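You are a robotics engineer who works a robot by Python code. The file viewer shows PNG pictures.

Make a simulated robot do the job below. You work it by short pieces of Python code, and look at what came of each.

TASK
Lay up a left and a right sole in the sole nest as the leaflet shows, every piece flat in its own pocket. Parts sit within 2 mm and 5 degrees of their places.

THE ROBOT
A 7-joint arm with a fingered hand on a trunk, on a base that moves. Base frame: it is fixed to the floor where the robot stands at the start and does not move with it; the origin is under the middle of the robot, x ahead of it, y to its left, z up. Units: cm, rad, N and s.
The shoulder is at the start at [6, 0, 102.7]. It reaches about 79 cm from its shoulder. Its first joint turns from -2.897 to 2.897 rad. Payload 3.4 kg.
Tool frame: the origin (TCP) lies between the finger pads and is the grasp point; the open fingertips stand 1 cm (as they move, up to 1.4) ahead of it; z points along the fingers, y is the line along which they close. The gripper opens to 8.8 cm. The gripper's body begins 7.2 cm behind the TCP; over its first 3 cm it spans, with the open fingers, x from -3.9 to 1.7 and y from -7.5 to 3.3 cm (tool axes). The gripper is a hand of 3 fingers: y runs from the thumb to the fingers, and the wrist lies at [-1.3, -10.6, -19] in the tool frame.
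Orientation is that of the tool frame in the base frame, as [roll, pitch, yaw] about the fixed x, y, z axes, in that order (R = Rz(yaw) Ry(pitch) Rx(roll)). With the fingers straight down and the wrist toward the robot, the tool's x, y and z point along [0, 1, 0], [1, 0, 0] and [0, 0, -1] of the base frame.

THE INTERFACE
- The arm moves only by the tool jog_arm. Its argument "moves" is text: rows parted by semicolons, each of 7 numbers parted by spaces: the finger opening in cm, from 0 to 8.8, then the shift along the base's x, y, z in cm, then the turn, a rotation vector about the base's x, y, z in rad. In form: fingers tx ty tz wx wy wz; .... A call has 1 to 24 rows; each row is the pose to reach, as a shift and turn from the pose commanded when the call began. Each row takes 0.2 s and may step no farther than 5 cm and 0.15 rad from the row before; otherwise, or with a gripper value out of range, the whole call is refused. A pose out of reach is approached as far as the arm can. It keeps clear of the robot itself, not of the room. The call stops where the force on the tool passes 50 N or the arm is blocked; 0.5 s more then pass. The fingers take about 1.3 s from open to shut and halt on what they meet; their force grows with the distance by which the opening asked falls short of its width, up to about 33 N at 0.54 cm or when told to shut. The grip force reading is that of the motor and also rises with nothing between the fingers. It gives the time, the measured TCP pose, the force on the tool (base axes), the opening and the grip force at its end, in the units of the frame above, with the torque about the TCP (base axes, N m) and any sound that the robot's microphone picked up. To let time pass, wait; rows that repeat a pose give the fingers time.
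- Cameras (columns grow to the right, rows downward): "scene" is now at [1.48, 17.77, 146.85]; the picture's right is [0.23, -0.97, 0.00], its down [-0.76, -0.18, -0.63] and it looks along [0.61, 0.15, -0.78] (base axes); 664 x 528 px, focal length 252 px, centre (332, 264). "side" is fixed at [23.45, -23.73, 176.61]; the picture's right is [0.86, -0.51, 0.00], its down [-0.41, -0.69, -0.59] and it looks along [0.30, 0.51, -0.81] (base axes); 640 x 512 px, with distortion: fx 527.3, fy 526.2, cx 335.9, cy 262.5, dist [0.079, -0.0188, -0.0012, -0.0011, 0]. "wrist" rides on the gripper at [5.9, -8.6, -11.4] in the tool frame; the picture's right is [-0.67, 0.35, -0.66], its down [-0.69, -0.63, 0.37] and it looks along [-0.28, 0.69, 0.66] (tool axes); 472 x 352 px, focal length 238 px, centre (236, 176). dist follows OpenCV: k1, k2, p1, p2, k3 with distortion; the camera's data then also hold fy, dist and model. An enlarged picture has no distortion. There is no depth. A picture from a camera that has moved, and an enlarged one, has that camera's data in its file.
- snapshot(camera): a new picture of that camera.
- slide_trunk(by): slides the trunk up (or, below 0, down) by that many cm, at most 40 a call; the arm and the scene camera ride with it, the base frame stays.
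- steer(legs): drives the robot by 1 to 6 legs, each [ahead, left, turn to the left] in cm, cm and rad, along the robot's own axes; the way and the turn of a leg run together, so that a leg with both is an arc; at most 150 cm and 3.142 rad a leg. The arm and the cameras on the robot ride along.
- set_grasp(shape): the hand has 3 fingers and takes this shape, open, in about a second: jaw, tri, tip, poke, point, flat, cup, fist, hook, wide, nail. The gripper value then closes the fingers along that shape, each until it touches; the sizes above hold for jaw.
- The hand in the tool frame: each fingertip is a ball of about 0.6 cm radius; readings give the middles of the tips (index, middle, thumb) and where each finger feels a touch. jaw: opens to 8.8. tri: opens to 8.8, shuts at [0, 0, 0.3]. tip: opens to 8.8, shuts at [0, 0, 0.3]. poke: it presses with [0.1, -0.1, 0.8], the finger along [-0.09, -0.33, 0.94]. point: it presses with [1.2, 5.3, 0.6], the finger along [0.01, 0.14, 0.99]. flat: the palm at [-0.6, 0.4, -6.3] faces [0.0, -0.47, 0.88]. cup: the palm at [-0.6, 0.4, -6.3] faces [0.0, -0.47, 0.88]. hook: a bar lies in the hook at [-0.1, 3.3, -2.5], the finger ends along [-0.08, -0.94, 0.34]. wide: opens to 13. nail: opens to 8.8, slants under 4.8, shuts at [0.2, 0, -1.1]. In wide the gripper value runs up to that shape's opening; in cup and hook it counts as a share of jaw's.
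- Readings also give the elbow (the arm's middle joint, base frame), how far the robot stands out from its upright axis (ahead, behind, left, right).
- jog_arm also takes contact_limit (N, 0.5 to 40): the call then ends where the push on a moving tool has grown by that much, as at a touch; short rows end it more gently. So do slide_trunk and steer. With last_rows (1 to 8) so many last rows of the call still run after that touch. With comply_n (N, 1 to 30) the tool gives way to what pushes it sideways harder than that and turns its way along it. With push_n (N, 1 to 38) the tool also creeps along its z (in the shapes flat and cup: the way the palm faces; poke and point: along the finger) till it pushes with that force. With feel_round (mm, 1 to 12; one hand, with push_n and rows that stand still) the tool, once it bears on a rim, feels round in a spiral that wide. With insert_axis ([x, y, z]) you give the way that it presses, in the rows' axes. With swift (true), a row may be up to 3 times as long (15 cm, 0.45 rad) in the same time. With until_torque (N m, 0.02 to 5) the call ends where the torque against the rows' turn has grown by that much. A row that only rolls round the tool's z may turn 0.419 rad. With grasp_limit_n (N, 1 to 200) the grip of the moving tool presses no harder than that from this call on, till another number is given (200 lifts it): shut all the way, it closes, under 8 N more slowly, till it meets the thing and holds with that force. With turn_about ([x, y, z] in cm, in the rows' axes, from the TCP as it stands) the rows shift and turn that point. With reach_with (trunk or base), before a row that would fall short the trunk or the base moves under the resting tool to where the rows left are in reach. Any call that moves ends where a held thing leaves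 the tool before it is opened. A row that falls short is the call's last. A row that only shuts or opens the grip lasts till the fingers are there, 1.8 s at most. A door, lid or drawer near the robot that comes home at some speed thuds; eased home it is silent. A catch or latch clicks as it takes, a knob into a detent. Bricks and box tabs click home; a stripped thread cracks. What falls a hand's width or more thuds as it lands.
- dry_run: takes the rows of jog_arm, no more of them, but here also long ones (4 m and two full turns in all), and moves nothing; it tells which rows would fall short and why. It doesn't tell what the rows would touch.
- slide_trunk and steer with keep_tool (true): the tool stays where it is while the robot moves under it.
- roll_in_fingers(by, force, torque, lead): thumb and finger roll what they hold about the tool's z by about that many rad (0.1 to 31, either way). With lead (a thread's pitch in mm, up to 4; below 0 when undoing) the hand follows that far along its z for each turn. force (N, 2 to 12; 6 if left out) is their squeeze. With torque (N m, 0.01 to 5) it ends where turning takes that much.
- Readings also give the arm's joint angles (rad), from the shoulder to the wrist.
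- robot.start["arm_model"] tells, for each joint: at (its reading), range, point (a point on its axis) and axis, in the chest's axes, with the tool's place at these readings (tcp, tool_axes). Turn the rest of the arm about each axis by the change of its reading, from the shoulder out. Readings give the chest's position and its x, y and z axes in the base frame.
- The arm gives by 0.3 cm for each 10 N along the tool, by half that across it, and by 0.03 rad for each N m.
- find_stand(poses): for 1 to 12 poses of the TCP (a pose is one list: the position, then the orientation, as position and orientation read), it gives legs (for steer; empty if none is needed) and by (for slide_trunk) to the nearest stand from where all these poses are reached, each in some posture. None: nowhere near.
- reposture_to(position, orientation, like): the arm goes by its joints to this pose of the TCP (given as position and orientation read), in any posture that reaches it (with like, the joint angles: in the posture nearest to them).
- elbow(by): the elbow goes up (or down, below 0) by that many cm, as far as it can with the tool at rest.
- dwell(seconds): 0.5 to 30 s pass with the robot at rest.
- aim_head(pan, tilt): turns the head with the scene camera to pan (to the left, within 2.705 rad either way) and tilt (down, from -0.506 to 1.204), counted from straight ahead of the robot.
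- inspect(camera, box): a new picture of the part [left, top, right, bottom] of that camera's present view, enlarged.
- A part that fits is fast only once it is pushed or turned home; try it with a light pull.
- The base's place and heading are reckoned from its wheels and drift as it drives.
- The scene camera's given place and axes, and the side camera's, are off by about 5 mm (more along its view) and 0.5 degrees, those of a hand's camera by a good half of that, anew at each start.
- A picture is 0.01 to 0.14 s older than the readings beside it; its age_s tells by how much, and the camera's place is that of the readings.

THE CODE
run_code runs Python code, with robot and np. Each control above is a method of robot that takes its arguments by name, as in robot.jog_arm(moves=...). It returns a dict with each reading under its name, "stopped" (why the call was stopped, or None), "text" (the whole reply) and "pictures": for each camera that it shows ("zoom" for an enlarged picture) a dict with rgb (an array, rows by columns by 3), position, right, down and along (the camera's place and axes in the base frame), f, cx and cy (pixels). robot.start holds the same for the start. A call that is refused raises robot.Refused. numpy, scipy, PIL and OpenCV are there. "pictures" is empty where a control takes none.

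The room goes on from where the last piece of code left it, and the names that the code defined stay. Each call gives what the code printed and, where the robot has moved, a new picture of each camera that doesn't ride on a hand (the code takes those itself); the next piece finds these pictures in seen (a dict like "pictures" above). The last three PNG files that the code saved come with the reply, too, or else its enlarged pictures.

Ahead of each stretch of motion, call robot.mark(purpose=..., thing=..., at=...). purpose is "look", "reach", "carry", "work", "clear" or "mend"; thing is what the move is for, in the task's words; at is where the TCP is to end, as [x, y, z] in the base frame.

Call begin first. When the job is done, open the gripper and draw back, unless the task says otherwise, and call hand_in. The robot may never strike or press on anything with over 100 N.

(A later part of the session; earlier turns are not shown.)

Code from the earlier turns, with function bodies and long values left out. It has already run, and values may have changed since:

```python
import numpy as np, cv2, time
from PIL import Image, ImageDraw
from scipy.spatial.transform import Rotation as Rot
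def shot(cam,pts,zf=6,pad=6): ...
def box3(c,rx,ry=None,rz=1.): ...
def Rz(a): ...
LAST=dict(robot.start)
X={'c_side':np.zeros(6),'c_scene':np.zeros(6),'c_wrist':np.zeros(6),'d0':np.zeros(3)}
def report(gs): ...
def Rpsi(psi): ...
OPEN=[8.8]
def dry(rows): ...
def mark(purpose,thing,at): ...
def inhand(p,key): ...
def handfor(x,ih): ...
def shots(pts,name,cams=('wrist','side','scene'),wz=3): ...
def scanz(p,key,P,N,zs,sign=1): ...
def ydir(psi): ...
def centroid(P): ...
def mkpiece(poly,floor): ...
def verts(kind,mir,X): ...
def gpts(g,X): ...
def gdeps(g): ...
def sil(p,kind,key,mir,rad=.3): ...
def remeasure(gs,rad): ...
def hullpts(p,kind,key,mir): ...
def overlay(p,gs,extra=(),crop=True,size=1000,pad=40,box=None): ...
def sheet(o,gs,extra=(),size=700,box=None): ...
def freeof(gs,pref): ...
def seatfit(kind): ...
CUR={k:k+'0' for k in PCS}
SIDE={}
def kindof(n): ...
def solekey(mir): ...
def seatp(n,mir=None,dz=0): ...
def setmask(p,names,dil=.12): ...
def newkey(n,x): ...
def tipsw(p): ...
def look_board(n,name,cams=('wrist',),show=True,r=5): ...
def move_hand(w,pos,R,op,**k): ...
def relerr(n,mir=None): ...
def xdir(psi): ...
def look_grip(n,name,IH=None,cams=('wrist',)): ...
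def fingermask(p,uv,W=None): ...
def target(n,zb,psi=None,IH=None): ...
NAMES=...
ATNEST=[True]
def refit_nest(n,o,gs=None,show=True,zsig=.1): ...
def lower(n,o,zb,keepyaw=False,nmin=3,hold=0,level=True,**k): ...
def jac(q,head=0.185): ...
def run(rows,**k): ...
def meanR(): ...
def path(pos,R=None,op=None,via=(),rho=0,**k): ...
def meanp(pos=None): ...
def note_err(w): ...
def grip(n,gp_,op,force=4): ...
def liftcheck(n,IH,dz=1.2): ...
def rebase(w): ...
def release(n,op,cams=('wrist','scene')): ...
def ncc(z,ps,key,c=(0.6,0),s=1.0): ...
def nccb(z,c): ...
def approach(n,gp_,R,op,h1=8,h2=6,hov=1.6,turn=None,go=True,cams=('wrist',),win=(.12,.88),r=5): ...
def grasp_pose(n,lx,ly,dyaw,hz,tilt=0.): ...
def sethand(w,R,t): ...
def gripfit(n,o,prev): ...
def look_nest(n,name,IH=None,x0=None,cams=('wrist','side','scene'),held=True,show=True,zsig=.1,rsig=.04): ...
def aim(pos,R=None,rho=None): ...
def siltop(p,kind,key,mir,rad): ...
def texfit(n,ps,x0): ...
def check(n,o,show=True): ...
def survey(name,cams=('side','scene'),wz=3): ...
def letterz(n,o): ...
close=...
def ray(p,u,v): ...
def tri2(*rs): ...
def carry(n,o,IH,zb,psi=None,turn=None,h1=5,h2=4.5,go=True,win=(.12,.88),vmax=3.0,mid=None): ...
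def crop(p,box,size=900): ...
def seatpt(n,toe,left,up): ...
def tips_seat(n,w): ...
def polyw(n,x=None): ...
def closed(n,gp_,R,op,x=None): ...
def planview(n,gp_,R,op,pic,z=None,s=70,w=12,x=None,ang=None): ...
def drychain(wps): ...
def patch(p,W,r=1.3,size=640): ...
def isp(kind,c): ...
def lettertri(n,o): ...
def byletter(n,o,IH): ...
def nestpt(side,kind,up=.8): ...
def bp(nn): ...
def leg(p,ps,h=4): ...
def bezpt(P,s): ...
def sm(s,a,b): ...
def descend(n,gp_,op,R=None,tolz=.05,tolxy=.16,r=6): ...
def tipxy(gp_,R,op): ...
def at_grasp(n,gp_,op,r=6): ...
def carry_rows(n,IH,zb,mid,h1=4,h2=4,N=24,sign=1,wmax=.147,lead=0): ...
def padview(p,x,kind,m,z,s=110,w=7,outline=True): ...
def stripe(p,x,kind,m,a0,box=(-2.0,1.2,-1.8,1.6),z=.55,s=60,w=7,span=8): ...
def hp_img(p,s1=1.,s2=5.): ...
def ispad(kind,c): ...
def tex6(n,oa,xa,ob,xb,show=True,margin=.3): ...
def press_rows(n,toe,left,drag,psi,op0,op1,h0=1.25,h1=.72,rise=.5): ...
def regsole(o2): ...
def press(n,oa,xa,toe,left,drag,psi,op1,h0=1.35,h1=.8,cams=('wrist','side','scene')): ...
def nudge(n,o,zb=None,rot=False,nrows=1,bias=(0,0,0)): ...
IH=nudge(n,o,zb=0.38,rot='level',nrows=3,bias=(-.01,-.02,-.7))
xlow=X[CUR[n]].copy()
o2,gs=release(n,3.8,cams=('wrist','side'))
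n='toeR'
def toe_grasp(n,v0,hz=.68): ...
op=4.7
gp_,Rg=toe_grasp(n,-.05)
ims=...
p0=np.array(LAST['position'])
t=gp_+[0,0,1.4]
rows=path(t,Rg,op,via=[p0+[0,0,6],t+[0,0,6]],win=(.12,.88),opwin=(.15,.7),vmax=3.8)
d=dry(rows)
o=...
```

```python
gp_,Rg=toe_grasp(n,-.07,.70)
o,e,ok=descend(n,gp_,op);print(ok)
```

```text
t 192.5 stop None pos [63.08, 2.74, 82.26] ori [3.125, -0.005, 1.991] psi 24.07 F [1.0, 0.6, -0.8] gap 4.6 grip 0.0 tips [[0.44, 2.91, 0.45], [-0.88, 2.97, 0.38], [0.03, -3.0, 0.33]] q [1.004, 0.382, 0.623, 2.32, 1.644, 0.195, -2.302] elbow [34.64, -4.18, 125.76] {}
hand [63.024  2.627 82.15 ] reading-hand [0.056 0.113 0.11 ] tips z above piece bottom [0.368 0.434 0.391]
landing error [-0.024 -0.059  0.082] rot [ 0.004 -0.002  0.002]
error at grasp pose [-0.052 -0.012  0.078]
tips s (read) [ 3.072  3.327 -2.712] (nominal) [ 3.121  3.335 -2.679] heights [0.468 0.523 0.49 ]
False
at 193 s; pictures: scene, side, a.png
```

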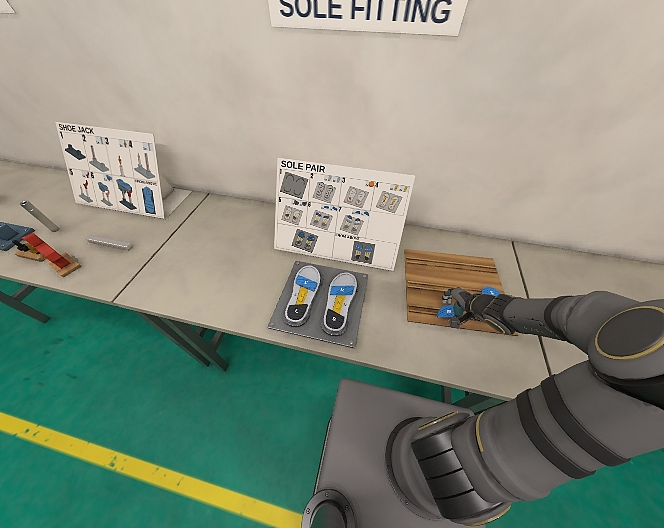

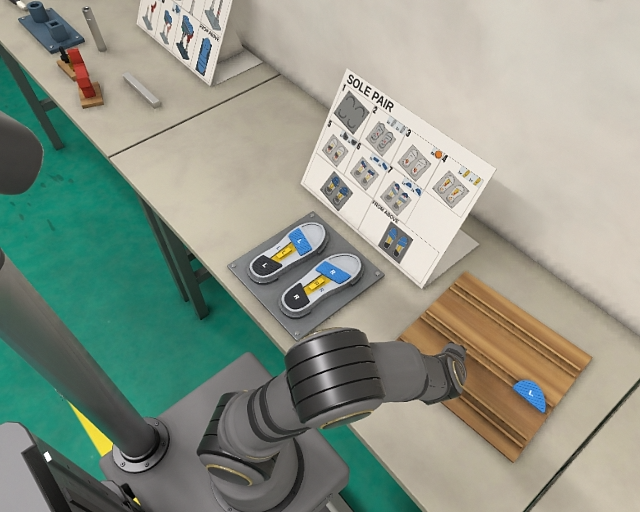

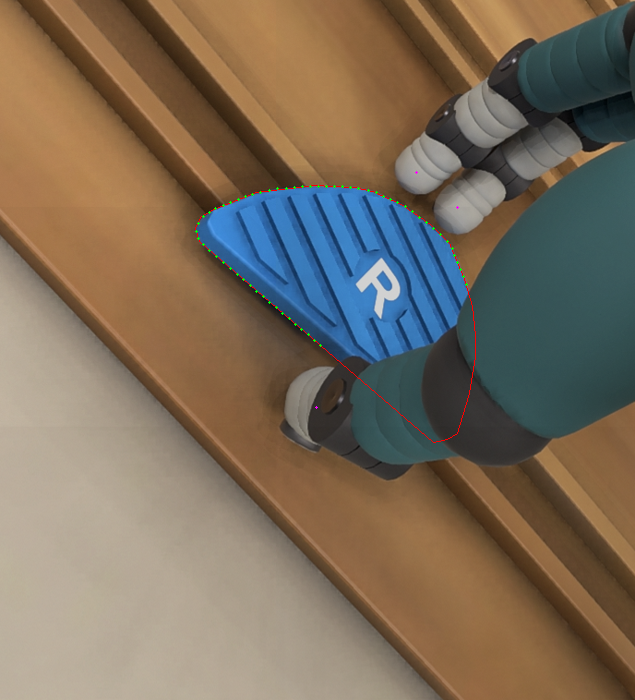

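```python
run([[op,0.02,0,-.12,0,0,0]])
o,e=at_grasp(n,gp_,op)
if -.14<e[2]<.015:
    o,gs,IH=close(n,5,o['wrist'])
```

```text
t 193.0 stop None pos [63.02, 2.75, 82.06] ori [3.125, -0.005, 1.991] psi 24.07 F [0.4, -0.1, -0.3] gap 4.6 grip 0.0 tips [[0.44, 2.91, 0.45], [-0.88, 2.97, 0.38], [0.03, -3.0, 0.33]] q [1.002, 0.386, 0.623, 2.32, 1.665, 0.195, -2.323] elbow [34.64, -4.32, 125.58] {}
hand [62.986  2.64  82.045] reading-hand [0.034 0.11  0.015] tips z above piece bottom [0.267 0.334 0.282]
landing error [-0.08  -0.042  0.091] rot [ 0.005 -0.003  0.001]
error at grasp pose [-0.09   0.001 -0.027]
tips s (read) [ 3.04   3.294 -2.745] (nominal) [ 3.089  3.301 -2.712] heights [0.367 0.422 0.382]
t 194.2 stop None pos [63.02, 2.75, 82.05] ori [3.125, -0.005, 1.991] psi 24.07 F [0.2, 0.2, -0.5] gap 3.22 grip 3.5 tips [[0.51, 2.14, 0.29], [-0.9, 2.31, 0.34], [-0.03, -2.31, 0.3]] q [1.002, 0.387, 0.621, 2.32, 1.667, 0.195, -2.325] elbow [34.64, -4.32, 125.58] {'touch': [[0.3, 1.75, 0.31], [-0.74, 1.91, 0.41], [0.03, -1.99, 0.31]]}
wrist toeR_grip toeR_59  60 mad mm 0.04 mean -0.01
toeR_59 [62.617  2.523 81.382  0.117  0.002  0.002] [0.015 0.008 0.017 0.004 0.005 0.005]
moved [-0.157 -0.059  0.001 -0.061] in hand [ 0.041 -0.397  0.657] tips above bottom [0.413 0.361 0.324] touch above bottom [0.39, 0.28, 0.32]
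at 194 s; pictures: scene, side, a.png
```

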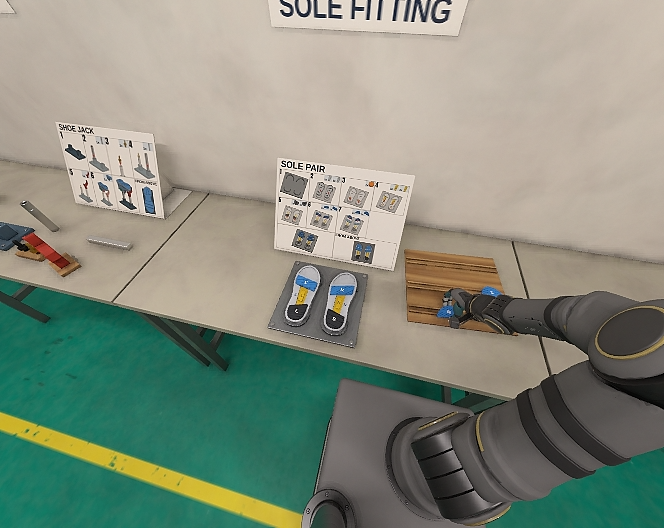

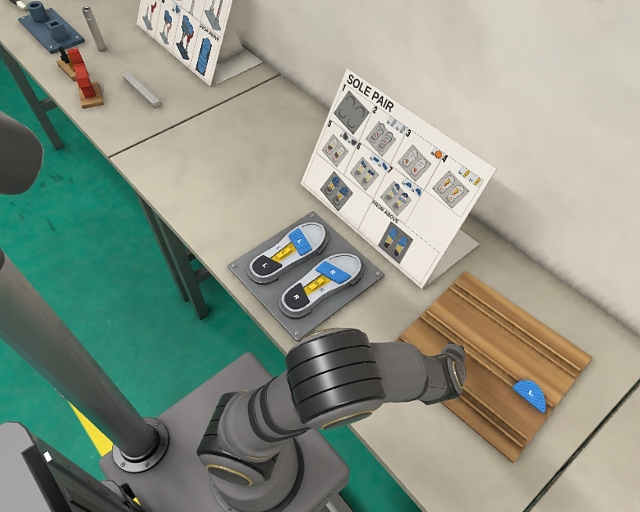

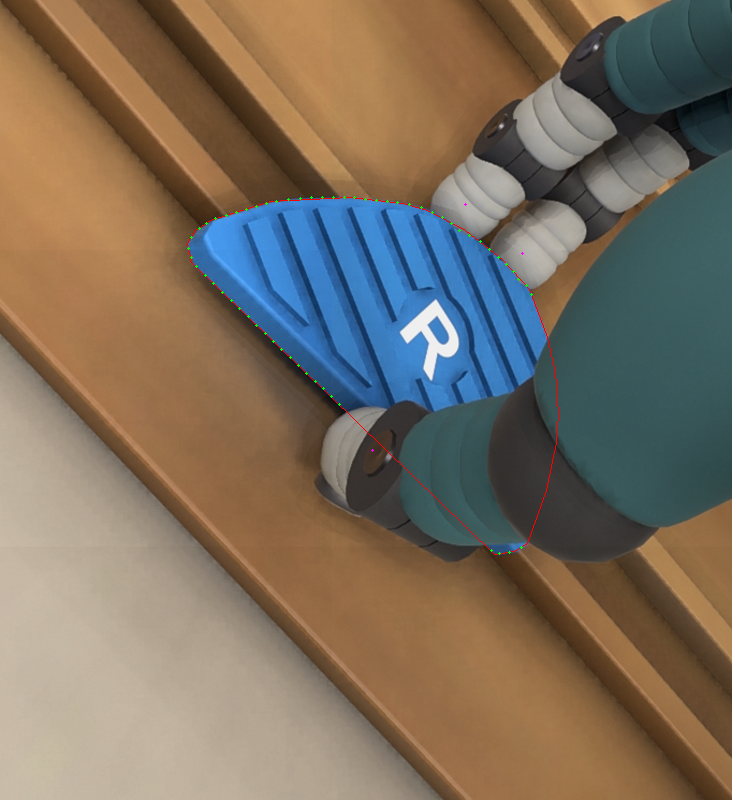

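```python
SIDE[n]=0;o,I2,k=liftcheck(n,IH,dz=1.8)
if k>40 and np.linalg.norm(I2[1]-IH[1])<.12 and (I2[0]*IH[0].inv()).magnitude()<.07:
    IH=I2
    r=carry(n,o,IH,1.2,vmax=2.4,h1=4,h2=4,win=(.05,.92))
    o,gs=look_nest(n,n+'_hover',IH,zsig=.1,rsig=.04);note_err(o['wrist']);lettertri(n,o)
```

```text
t 195.3 stop None pos [62.95, 2.93, 83.71] ori [3.124, -0.004, 1.991] psi 24.07 F [-0.1, -0.2, 0.3] gap 3.23 grip 3.5 tips [[0.51, 2.14, 0.29], [-0.9, 2.31, 0.34], [0.02, -2.5, 0.27]] q [0.988, 0.311, 0.611, 2.321, 1.436, 0.229, -2.053] elbow [33.82, -3.22, 126.45] {'touch': [[0.37, 1.73, 0.27], [-0.8, 1.78, 0.43], [0.08, -2.01, 0.25]]}
before refit wrist toeR_lift toeR_60  61 mad mm 0.12 mean 0.02
wrist toeR_lift toeR_60  61 mad mm 0.03 mean -0.02
toeR_60 [62.607  2.715 83.133  0.12   0.011  0.014] [0.029 0.009 0.035 0.006 0.01  0.009]
in hand change [ 0.012 -0.015 -0.027] [ 0.379  0.729 -0.178]
17 rows to [60.616 34.103 84.696]
every row is in reach
fingertips at the last pose, as now bent (base frame): [[62.2, 35.5, 84.4], [63.0, 34.3, 84.4], [58.4, 32.9, 84.3]]
t 199.2 stop None pos [60.66, 34.23, 84.76] ori [3.107, 0.014, 2.061] psi 28.11 F [0.1, -0.6, 0.0] gap 3.23 grip 3.9 tips [[0.51, 2.14, 0.29], [-0.9, 2.31, 0.34], [0.0, -2.43, 0.25]] q [-1.089, 0.489, -0.585, 2.037, 0.845, 0.054, -0.494] elbow [31.02, 17.11, 124.23] {'touch': [[0.27, 1.67, 0.25], [-0.8, 1.81, 0.41], [-0.07, -2.04, 0.36]]}
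wrist toeR_hover toeR_61  60 mad mm 0.05 mean -0.03
side toeR_hover toeR_61  47 mad mm 0.05 mean -0.02
scene toeR_hover toeR_61  26 mad mm 0.05 mean 0.04
sole moved [ 0.005  0.006  0.    -0.   ]
tips z vs sole top [1.608 1.583 1.502] in hand [ 0.036 -0.387  0.678] change [-0.017  0.025  0.048] [-0.025  0.171  0.105]
toeR vs seat: toe 0.064 left -0.035 up 1.462 cm, yaw -0.12 deg, tilt [ 0.3 -0.4] deg, min gap 0.005, bottom vs sole top 1.12..1.16
landing error [ 0.039 -0.017 -0.008] rot [ 0.003 -0.008 -0.   ]
   wrist q 0.96 offset [0.    0.012 0.   ] yaw -0.57
   side q 0.65 offset [-0.    -0.009  0.   ] yaw -0.09
   scene q 0.01 offset [0.052 0.318 0.   ] yaw -2.28
at 199 s; pictures: scene, side, b.png, a.png
```

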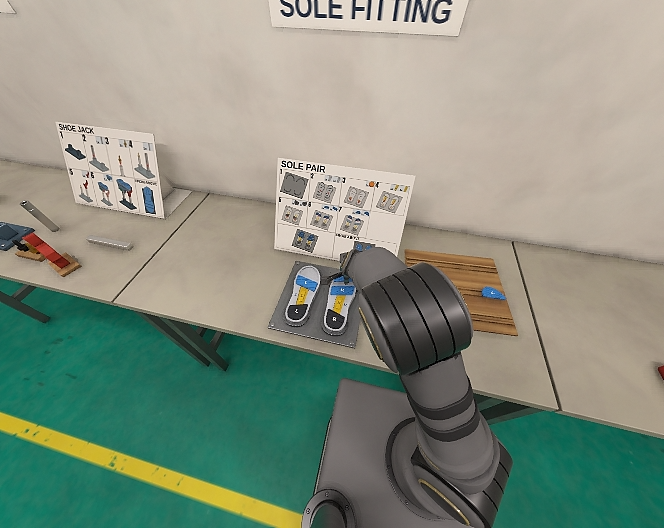

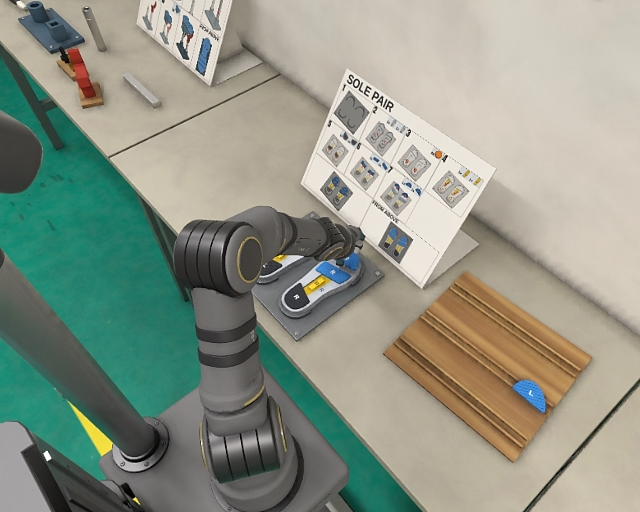

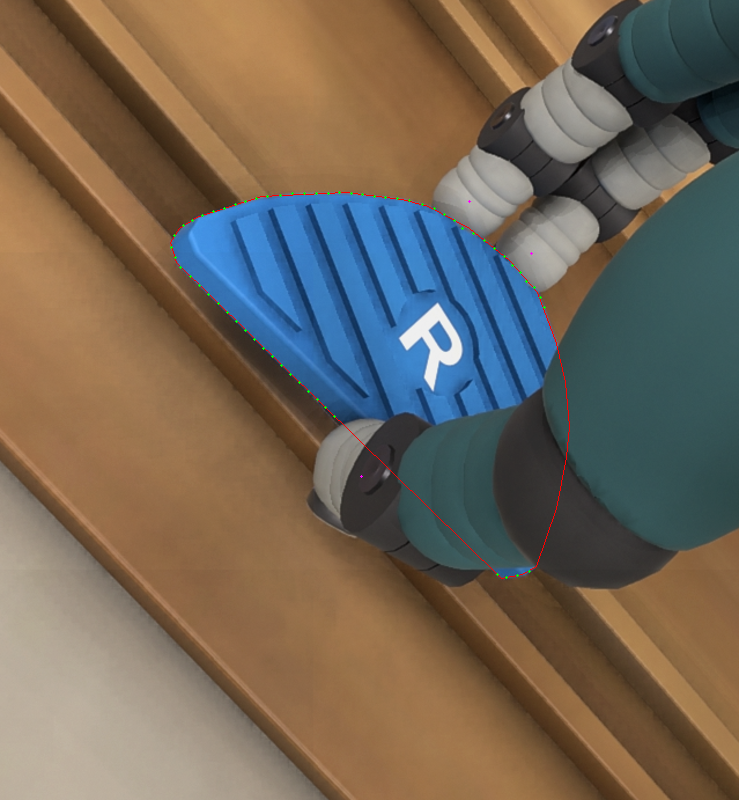

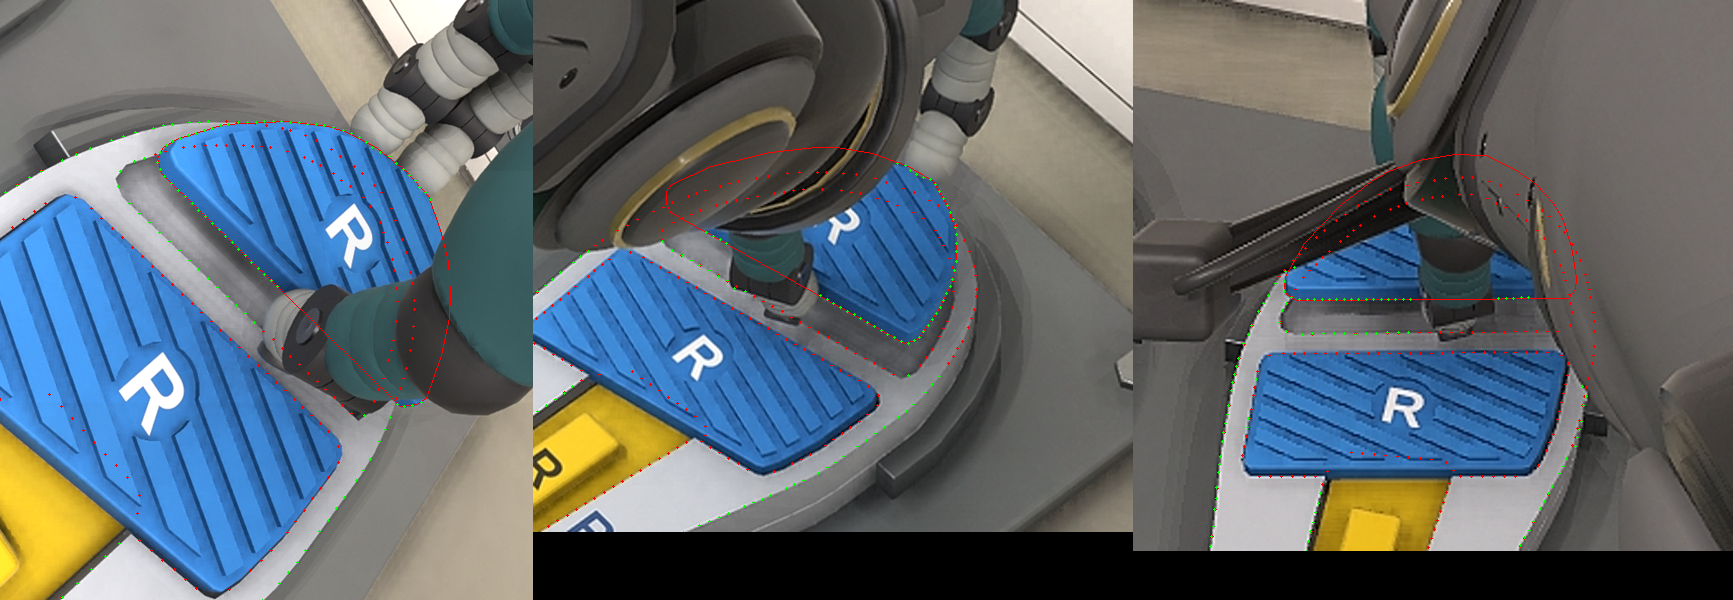

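```python
IH=nudge(n,o,zb=0.66,rot=True,nrows=3,bias=(0,-.04,-.7))
o,gs=look_nest(n,n+'_low',IH,zsig=.05,rsig=.02);note_err(o['wrist']);print(tips_seat(n,o['wrist']),LAST['force'])
```

```text
cmd [-0.043 -0.028 -0.486] [ 0.003 -0.006 -0.011]
t 200.2 stop None pos [60.57, 34.15, 84.28] ori [3.108, 0.014, 2.053] psi 27.66 F [-0.4, -0.5, 1.9] gap 3.25 grip 3.6 tips [[0.51, 2.14, 0.29], [-0.9, 2.31, 0.34], [0.09, -2.49, 0.29]] q [-1.079, 0.497, -0.569, 2.039, 0.852, 0.042, -0.49] elbow [31.1, 16.82, 124.37] {'touch': [[0.29, 1.76, 0.28], [-0.73, 1.77, 0.32], [0.06, -2.19, 0.53]]}
wrist toeR_low toeR_62  60 mad mm 0.04 mean -0.02
side toeR_low toeR_62  46 mad mm 0.04 mean -0.02
scene toeR_low toeR_62  24 mad mm 0.06 mean 0.05
sole moved [0.004 0.001 0.    0.   ]
tips z vs sole top [1.164 1.14  1.019] in hand [ 0.045 -0.398  0.672] change [ 0.009 -0.012 -0.006] [-0.089  0.185  0.141]
toeR vs seat: toe -0.036 left -0.059 up 1.026 cm, yaw -0.72 deg, tilt [ 0.4 -0.4] deg, min gap -0.001, bottom vs sole top 0.68..0.73
landing error [ 0.004 -0.032  0.036] rot [-0.002 -0.     0.002]
[[ 2.247  1.116  1.164]
 [ 2.816 -0.186  1.14 ]
 [-2.065 -0.614  1.019]] [-0.4, -0.5, 1.9]
at 200 s; pictures: scene, side, a.png
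```

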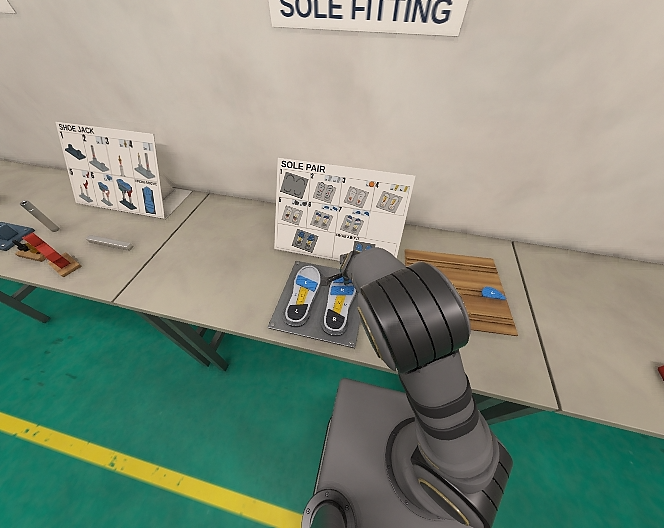

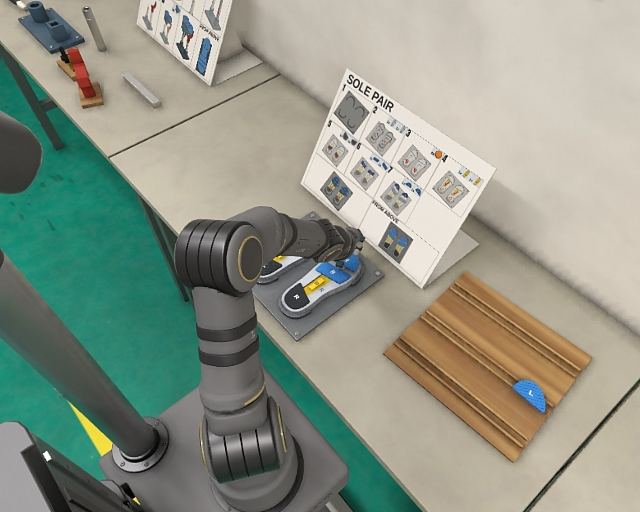

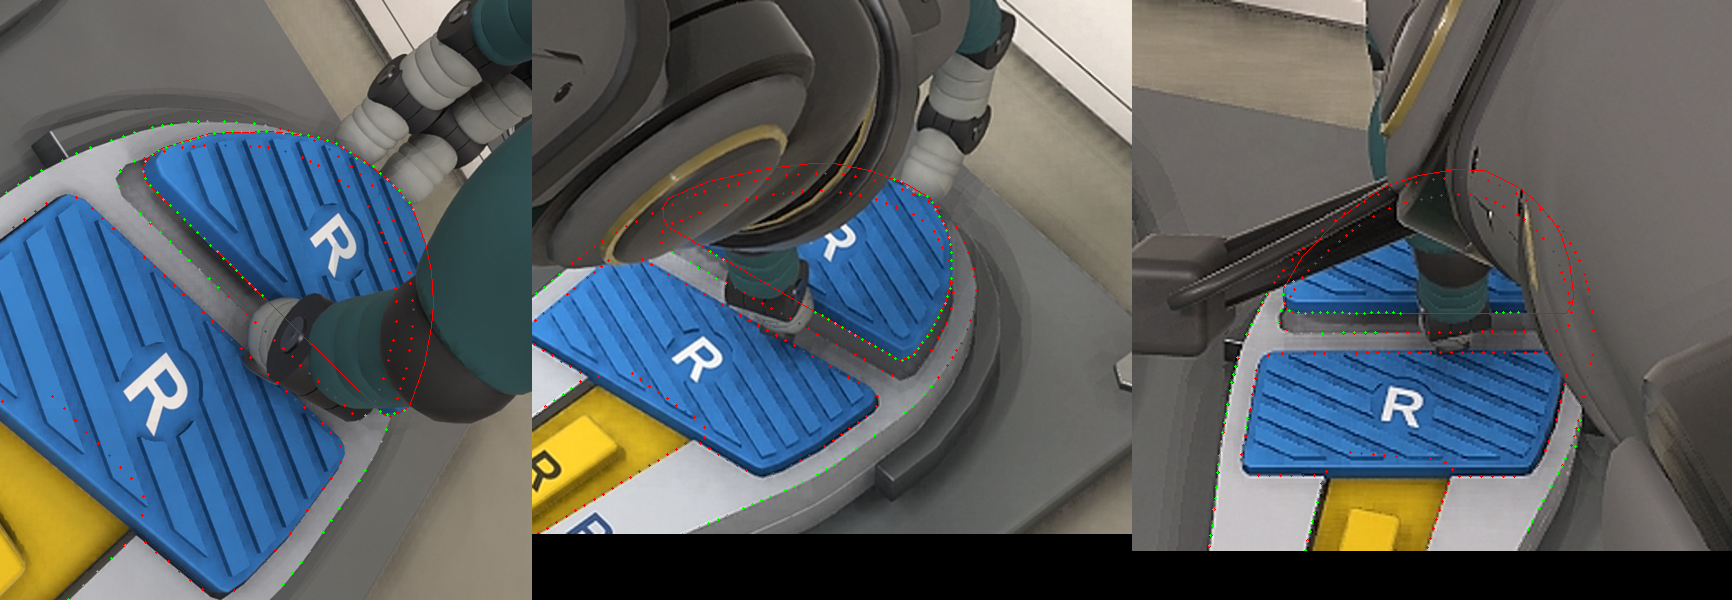

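```python
IH=nudge(n,o,zb=0.80,rot=False,nrows=1,bias=(0.01,-.04,0))
o,gs=look_nest(n,n+'_low2',IH,zsig=.05,rsig=.02);note_err(o['wrist']);print(tips_seat(n,o['wrist']),LAST['force'])
```

```text
cmd [0.034 0.012 0.119] [0. 0. 0.]
t 200.9 stop None pos [60.55, 34.13, 84.31] ori [3.108, 0.013, 2.056] psi 27.83 F [-0.3, -0.6, 0.3] gap 3.27 grip 4.6 tips [[0.51, 2.14, 0.29], [-0.9, 2.31, 0.34], [0.01, -2.56, 0.34]] q [-1.082, 0.496, -0.572, 2.042, 0.85, 0.042, -0.49] elbow [31.05, 17.09, 124.21] {'touch': [[0.37, 1.76, 0.28], [-0.9, 1.75, 0.43], [-0.02, -1.98, 0.28]]}
wrist toeR_low2 toeR_63  62 mad mm 0.05 mean -0.02
side toeR_low2 toeR_63  46 mad mm 0.06 mean -0.03
scene toeR_low2 toeR_63  26 mad mm 0.06 mean 0.06
sole moved [-0.003  0.001  0.     0.   ]
tips z vs sole top [1.192 1.167 0.994] in hand [ 0.075 -0.4    0.666] change [ 0.03  -0.002 -0.007] [-0.325  0.891  0.772]
toeR vs seat: toe -0.065 left -0.048 up 1.059 cm, yaw -1.41 deg, tilt [ 1.4 -0.3] deg, min gap -0.061, bottom vs sole top 0.66..0.80
landing error [-0.049 -0.058 -0.058] rot [-0.001  0.     0.003]
[[ 2.228  1.1    1.192]
 [ 2.798 -0.202  1.167]
 [-2.125 -0.73   0.994]] [-0.3, -0.6, 0.3]
at 201 s; pictures: scene, side, a.png
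```

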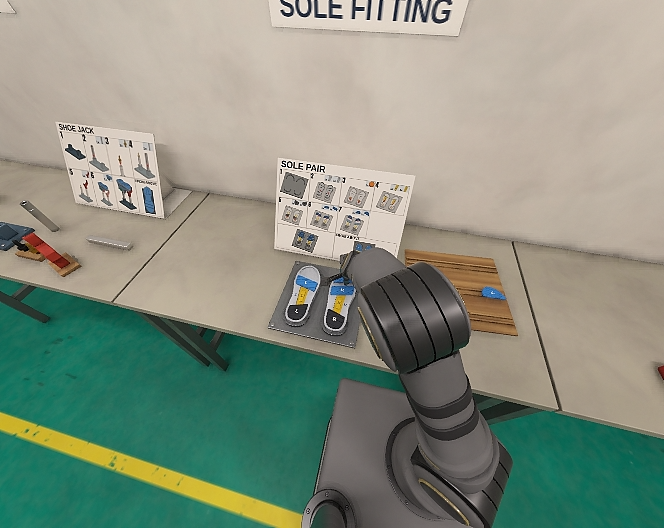

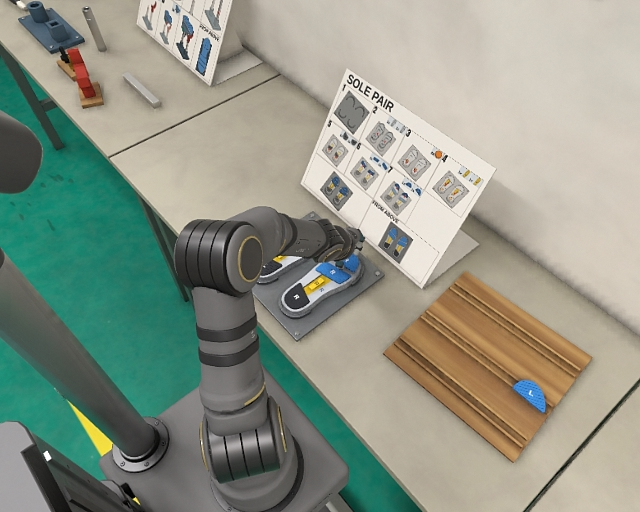

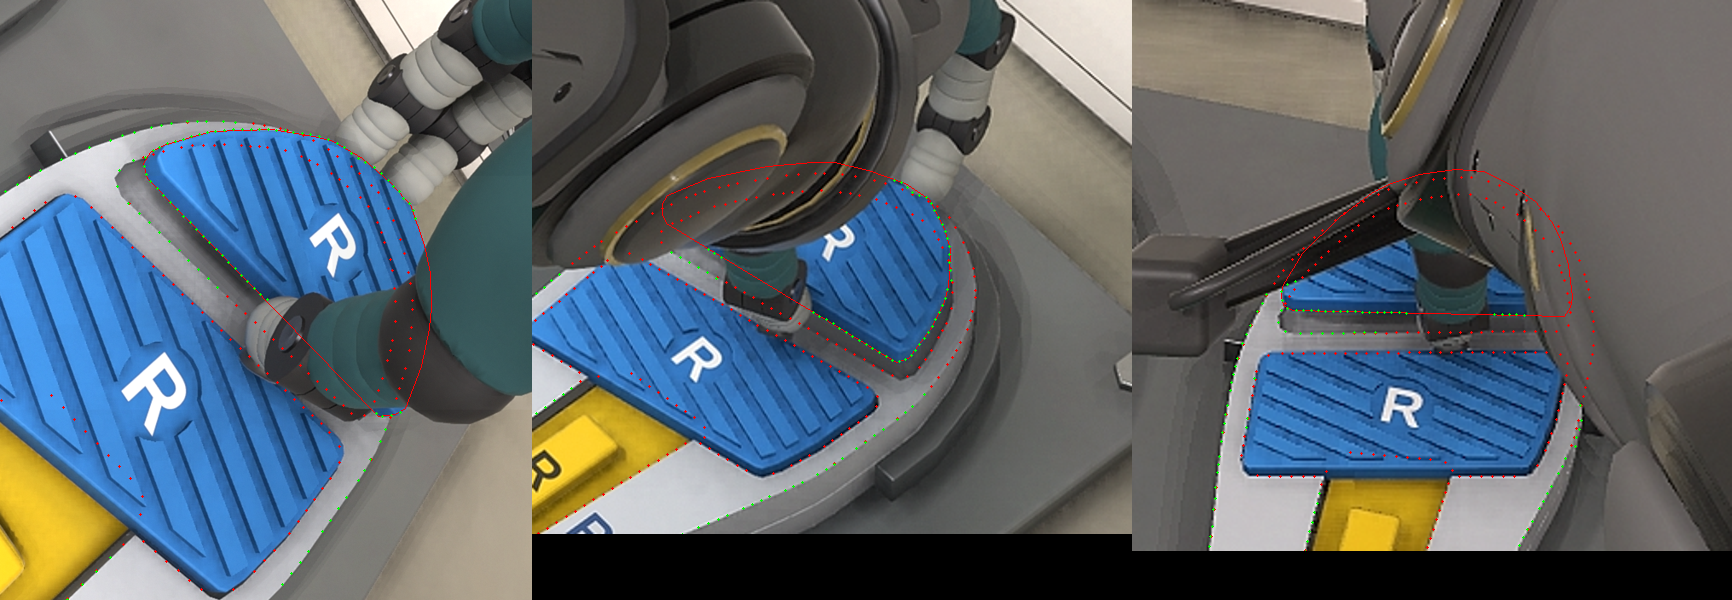

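```python
IH=nudge(n,o,zb=0.78,rot=True,nrows=1,bias=(0.02,-.04,-.65))
o,gs=look_nest(n,n+'_low3',IH,zsig=.05,rsig=.02);note_err(o['wrist']);print(tips_seat(n,o['wrist']),LAST['force'])
```

```text
cmd [ 0.04  -0.001 -0.004] [-0.002  0.     0.016]
t 202.7 stop None pos [60.69, 34.05, 84.36] ori [3.107, 0.016, 2.07] psi 28.63 F [-0.9, 0.4, -0.2] gap 3.27 grip 3.9 tips [[0.51, 2.14, 0.29], [-0.9, 2.31, 0.34], [0.01, -2.56, 0.34]] q [-1.045, 0.487, -0.538, 2.04, 0.841, 0.035, -0.51] elbow [31.58, 16.83, 124.49] {'touch': [[0.29, 1.68, 0.25], [-0.85, 1.79, 0.43], [0.01, -2.0, 0.3]]}
wrist toeR_low3 toeR_64  62 mad mm 0.05 mean -0.03
side toeR_low3 toeR_64  46 mad mm 0.05 mean -0.02
scene toeR_low3 toeR_64  29 mad mm 0.08 mean 0.05
sole moved [-0. -0.  0. -0.]
tips z vs sole top [1.214 1.193 1.016] in hand [ 0.074 -0.409  0.651] change [-0.001 -0.008 -0.015] [ 0.115  0.082 -0.279]
toeR vs seat: toe 0.014 left -0.115 up 1.096 cm, yaw -0.33 deg, tilt [ 1.4 -0.2] deg, min gap -0.034, bottom vs sole top 0.70..0.84
landing error [ 0.01  -0.094 -0.028] rot [-0.001 -0.001  0.001]
[[ 2.299  1.07   1.214]
 [ 2.887 -0.224  1.193]
 [-2.028 -0.822  1.016]] [-0.9, 0.4, -0.2]
at 203 s; pictures: scene, side, a.png
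```

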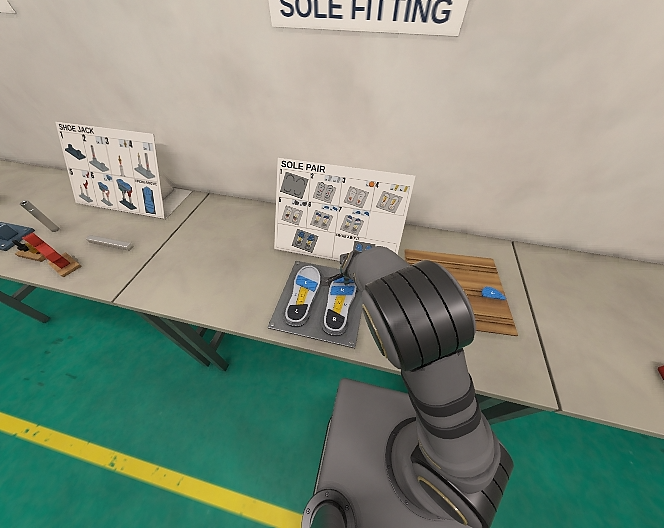

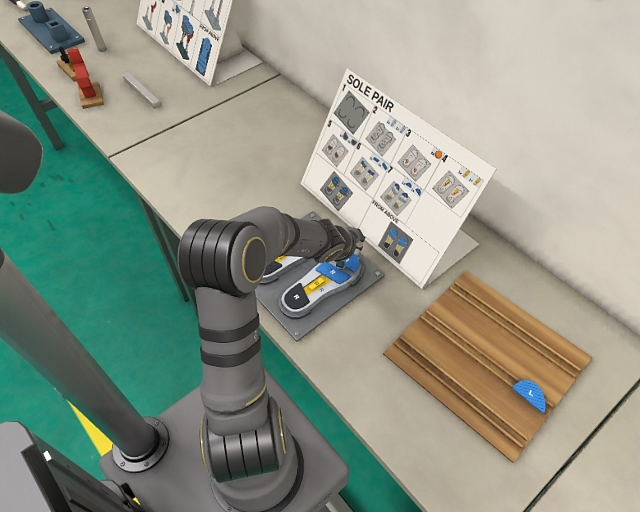

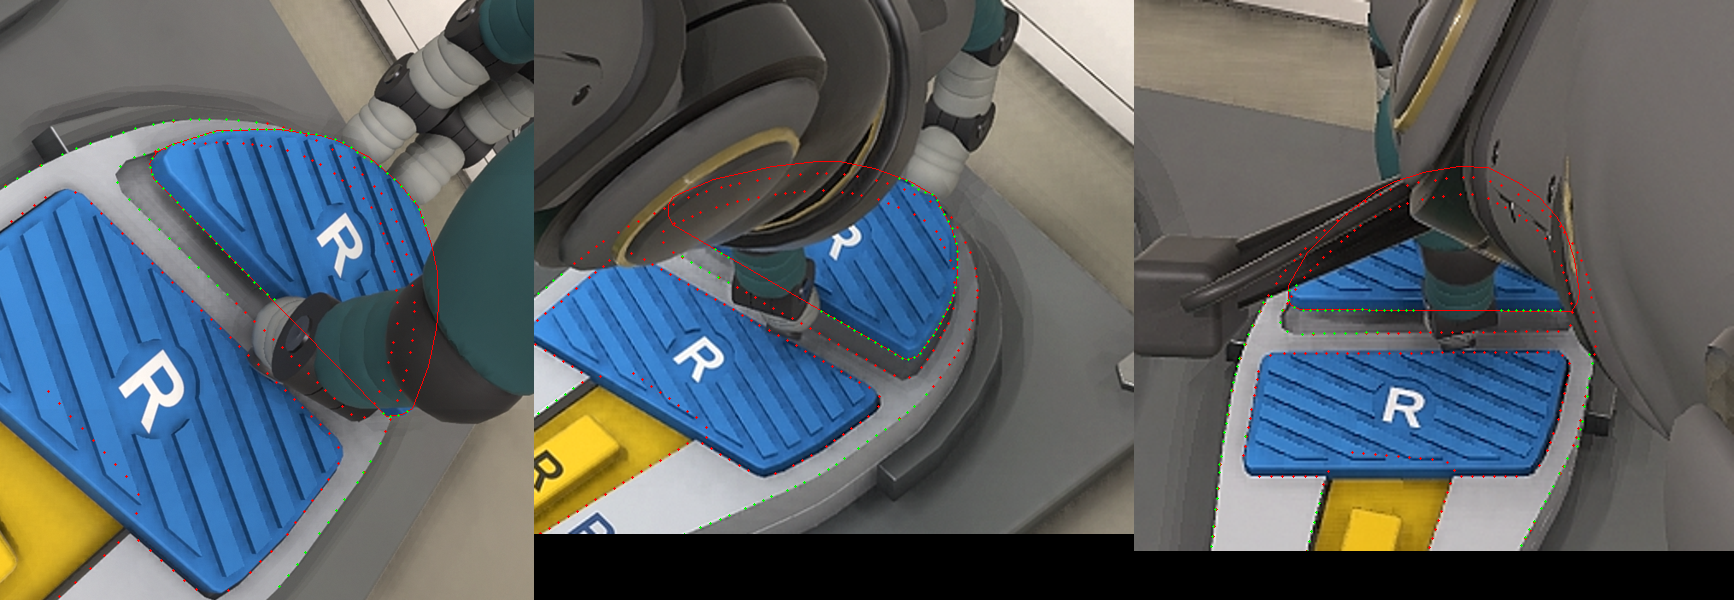

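```python
xlow=X[CUR[n]].copy()
o2,gs=release(n,4.6,cams=('wrist','side','scene'))
res=letterz(n,o2)
xr=tex6(n,{c:o[c] for c in('wrist','side')},xlow,o2,np.r_[seatp(n),0,0])
```

```text
t 204.0 stop None pos [60.7, 34.04, 84.36] ori [3.107, 0.016, 2.07] psi 28.63 F [-0.9, -0.2, 0.2] gap 4.58 grip 0.0 tips [[0.51, 2.87, 0.34], [-0.92, 2.88, 0.29], [0.01, -3.04, 0.29]] q [-1.045, 0.485, -0.538, 2.04, 0.841, 0.035, -0.51] elbow [31.58, 16.83, 124.49] {}
   wrist q 0.95 offset [ 0.229 -0.139  0.   ] yaw 1.76
   side q 0.88 offset [ 0.172 -0.02   0.   ] yaw 0.76
   scene q 0.09 offset [-0.269  0.585  0.   ] yaw 1.31
toeR middle vs seat (toe,left,up) [ 0.089 -0.101  0.158] [0.008, 0.008]
[('wrist', 10280, 0.99), ('side', 7112, 0.92)]
toeR vs seat: toe 0.098 left -0.137 up 0.173 cm, yaw -0.25 deg, tilt [-2.2 -2.2] deg, min gap -0.085, bottom vs sole top -0.36..0.00
highest [ 1.072 -2.77 ] 0.331 lowest [-2.318  3.217] -0.043
at 204 s; pictures: scene, side, a.png
```

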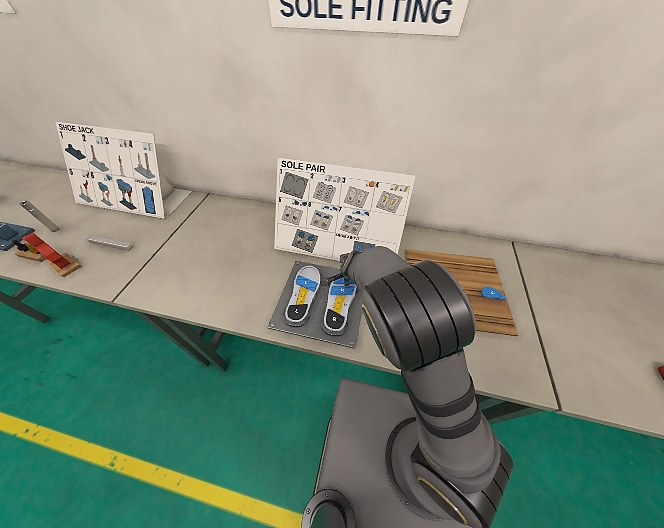

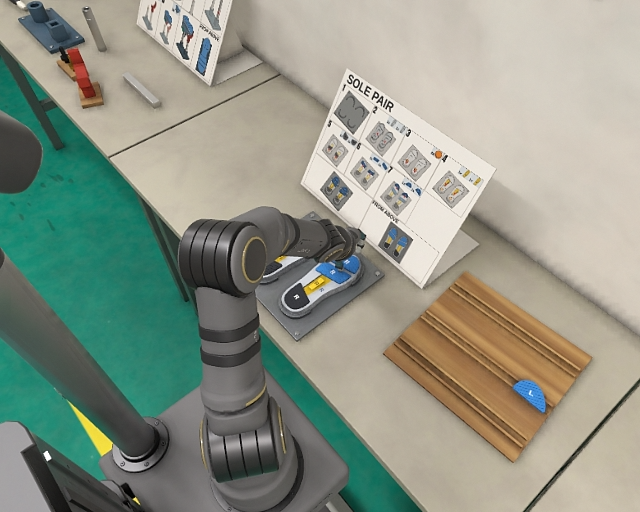

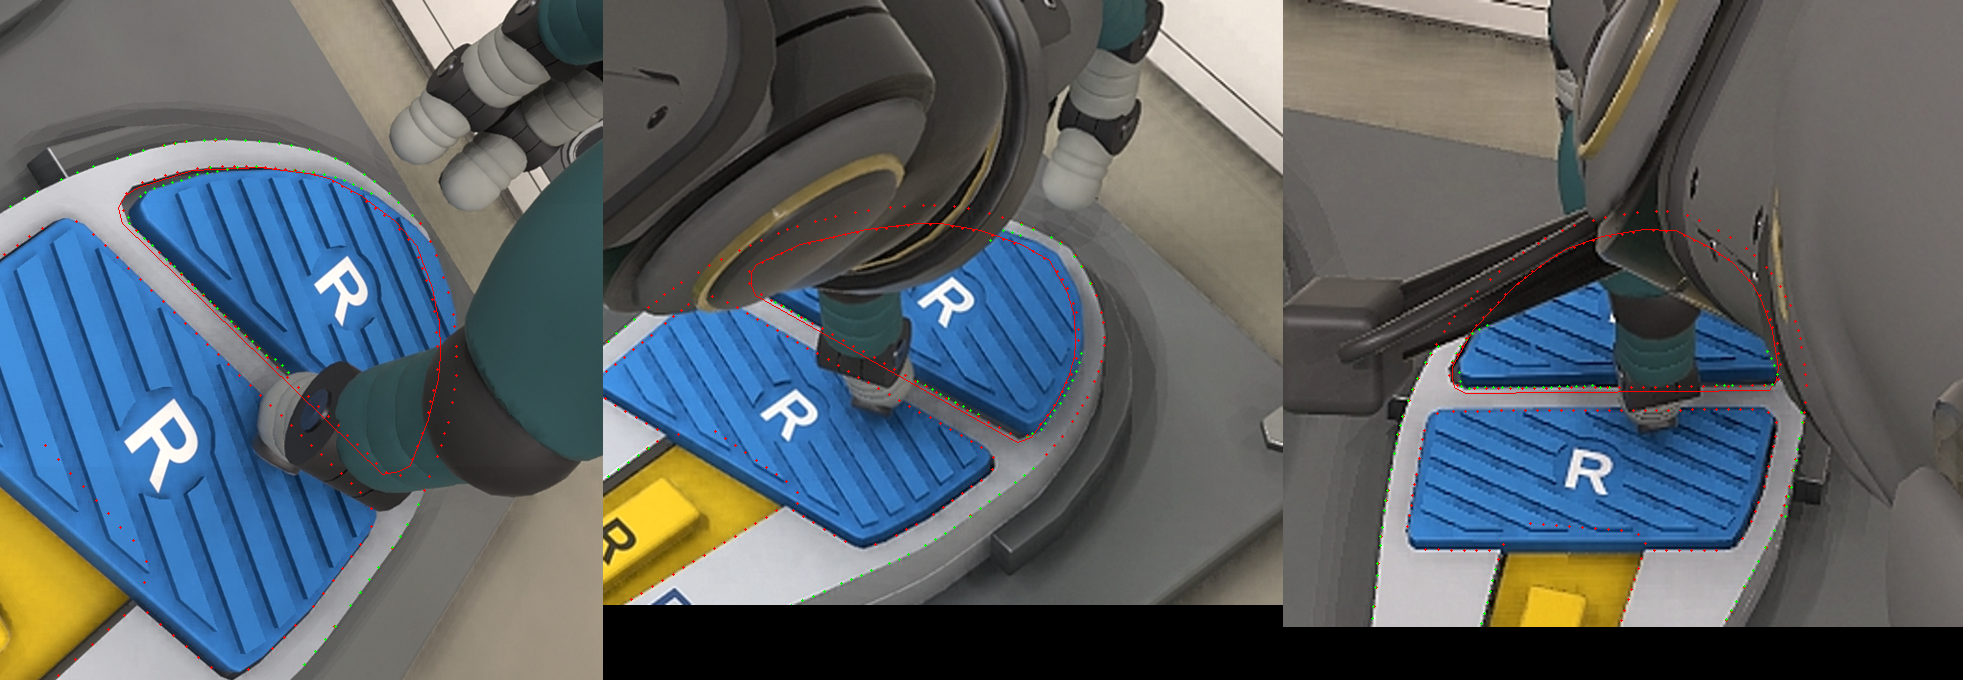

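```python
def sweep(n,oa,xa,edge,nrm,dirn,psi,finger=0,h=.78,pen=.28,clear=.35,rise=1.0,tilt=.02,go=True,cams=('wrist','side','scene')):
    R=Rpsi(psi)*Rot.from_rotvec([tilt,0,0]);op=OPEN[0];tip=tipxy(np.zeros(3),R,op)[finger]
    nrm=np.array(nrm)/np.linalg.norm(nrm);dirn=np.array(dirn)/np.linalg.norm(dirn);c=np.array(edge)+.51*nrm
    a=seatpt(n,*(c-clear*dirn),h)-tip;b=seatpt(n,*(c+pen*dirn),h)-tip
    da,dR=aim(a,R);db,_=aim(b,R);wv=dR.as_rotvec();top=max(0,da[2])+rise
    P=[np.zeros(3),[0,0,top],[da[0],da[1],top+.2],da];N=max(6,int(np.ceil(np.linalg.norm(da[:2])/.6)));rows=[]
    for i in range(1,N+1):
        f=np.clip((i-1)/(N-2),0,1);rows.append([op,*bezpt(P,i/N),*(wv*f)])
    for i in range(1,4): rows.append([op,*(da+(db-da)*i/3),*wv])
    print(np.round(rows,2));d=dry(rows)
    if not go or 'every row' not in d['text']: return None,None
    mark('mend',NAMES[n],b);r=run(rows,contact_limit=4)
    o3=shots(box3(seatp(n)[:3]+[0,0,.8],5.5),n+'_sweep',cams,wz=4)
    gs=regsole(o3);report(gs)
    if r['stopped']: rebase(o3['wrist'])
    else: note_err(o3['wrist'])
    print(tips_seat(n,o3['wrist']))
    sheet(o3,gs,size=640,box=box3(seatp(n)[:3]+[0,0,.8],3.8,rz=.5)).save('a.png')
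    letterz(n,o3)
    return o3,None
# pad edge = pocket outline - 0.08 + present offset
e_=np.array([1.7,-2.24])-.08*np.array([.75,-.66])+[.098,-.137]
o3,_=sweep(n,o2,xr,e_,(.75,-.66),(-.6,.8),28.6,go=False,rise=.8)
```

```text
[[ 4.6   0.01 -0.19  0.27 -0.    0.    0.  ]
 [ 4.6   0.02 -0.68  0.47 -0.    0.01  0.  ]
 [ 4.6   0.04 -1.39  0.6  -0.    0.02  0.  ]
 [ 4.6   0.07 -2.19  0.64 -0.01  0.03  0.  ]
 [ 4.6   0.09 -2.99  0.58 -0.01  0.04  0.  ]
 [ 4.6   0.12 -3.7   0.42 -0.01  0.05  0.  ]
 [ 4.6   0.13 -4.19  0.14 -0.01  0.05  0.  ]
 [ 4.6   0.14 -4.38 -0.27 -0.01  0.05  0.  ]
 [ 4.6  -0.02 -4.24 -0.27 -0.01  0.05  0.  ]
 [ 4.6  -0.17 -4.1  -0.27 -0.01  0.05  0.  ]
 [ 4.6  -0.33 -3.96 -0.27 -0.01  0.05  0.  ]]
every row is in reach
fingertips at the last pose, as now bent (base frame): [[62.6, 31.9, 83.7], [63.3, 30.7, 83.7], [57.7, 28.7, 83.8]]
at 204 s; pictures: scene, side
```

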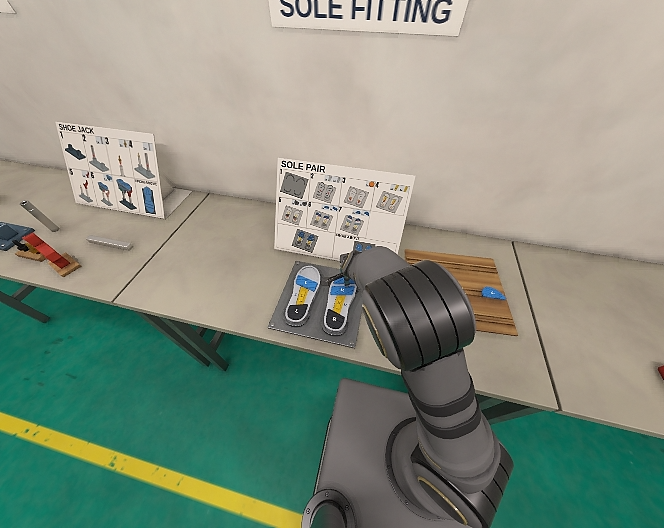

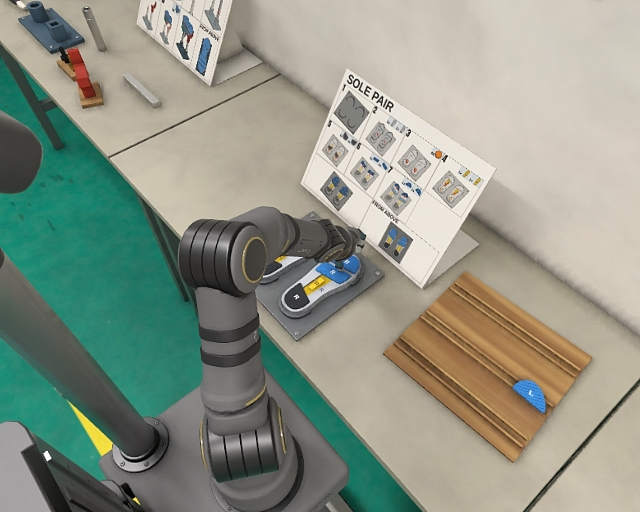

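```python
o3,_=sweep(n,o2,xr,e_,(.75,-.66),(-.6,.8),28.6,go=True,rise=.8)
```

```text
[[ 4.6   0.01 -0.19  0.27 -0.    0.    0.  ]
 [ 4.6   0.02 -0.68  0.47 -0.    0.01  0.  ]
 [ 4.6   0.04 -1.39  0.6  -0.    0.02  0.  ]
 [ 4.6   0.07 -2.19  0.64 -0.01  0.03  0.  ]
 [ 4.6   0.09 -2.99  0.58 -0.01  0.04  0.  ]
 [ 4.6   0.12 -3.7   0.42 -0.01  0.05  0.  ]
 [ 4.6   0.13 -4.19  0.14 -0.01  0.05  0.  ]
 [ 4.6   0.14 -4.38 -0.27 -0.01  0.05  0.  ]
 [ 4.6  -0.02 -4.24 -0.27 -0.01  0.05  0.  ]
 [ 4.6  -0.17 -4.1  -0.27 -0.01  0.05  0.  ]
 [ 4.6  -0.33 -3.96 -0.27 -0.01  0.05  0.  ]]
every row is in reach
fingertips at the last pose, as now bent (base frame): [[62.6, 31.9, 83.7], [63.3, 30.7, 83.7], [57.7, 28.7, 83.8]]
t 207.1 stop None pos [60.29, 30.01, 84.04] ori [-3.126, -0.001, 2.068] psi 28.49 F [-0.3, -0.1, -0.2] gap 4.56 grip 0.0 tips [[0.51, 2.87, 0.34], [-0.92, 2.88, 0.29], [-0.06, -3.01, 0.18]] q [-0.798, 0.391, -0.361, 2.128, 0.819, 0.035, -0.618] elbow [32.76, 13.44, 125.72] {}
wrist toeR_sweep soleR  84 mad mm 0.01 mean -0.01
side toeR_sweep soleR  77 mad mm 0.02 mean -0.01
side toeR_sweep soleL m 33 mad mm 0.05 mean 0.02
scene toeR_sweep soleR  141 mad mm 0.07 mean -0.05
scene toeR_sweep soleL m 210 mad mm 0.04 mean -0.03
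landing error [ 0.036 -0.178 -0.092] rot [ 0.003 -0.004 -0.001]
[[ 1.908 -2.627  0.722]
 [ 2.348 -3.988  0.771]
 [-3.526 -4.937  0.973]]
   wrist q 0.98 offset [ 0.033 -0.058  0.   ] yaw -0.33
   side q 0.26 offset [ 0.978 -1.6    0.   ] yaw -34.17
   scene q 0.86 offset [ 0.036 -0.055  0.   ] yaw -0.72
toeR middle vs seat (toe,left,up) [-0.004 -0.06   0.045] [0.001, 0.001]
at 207 s; pictures: scene, side, a.png
```

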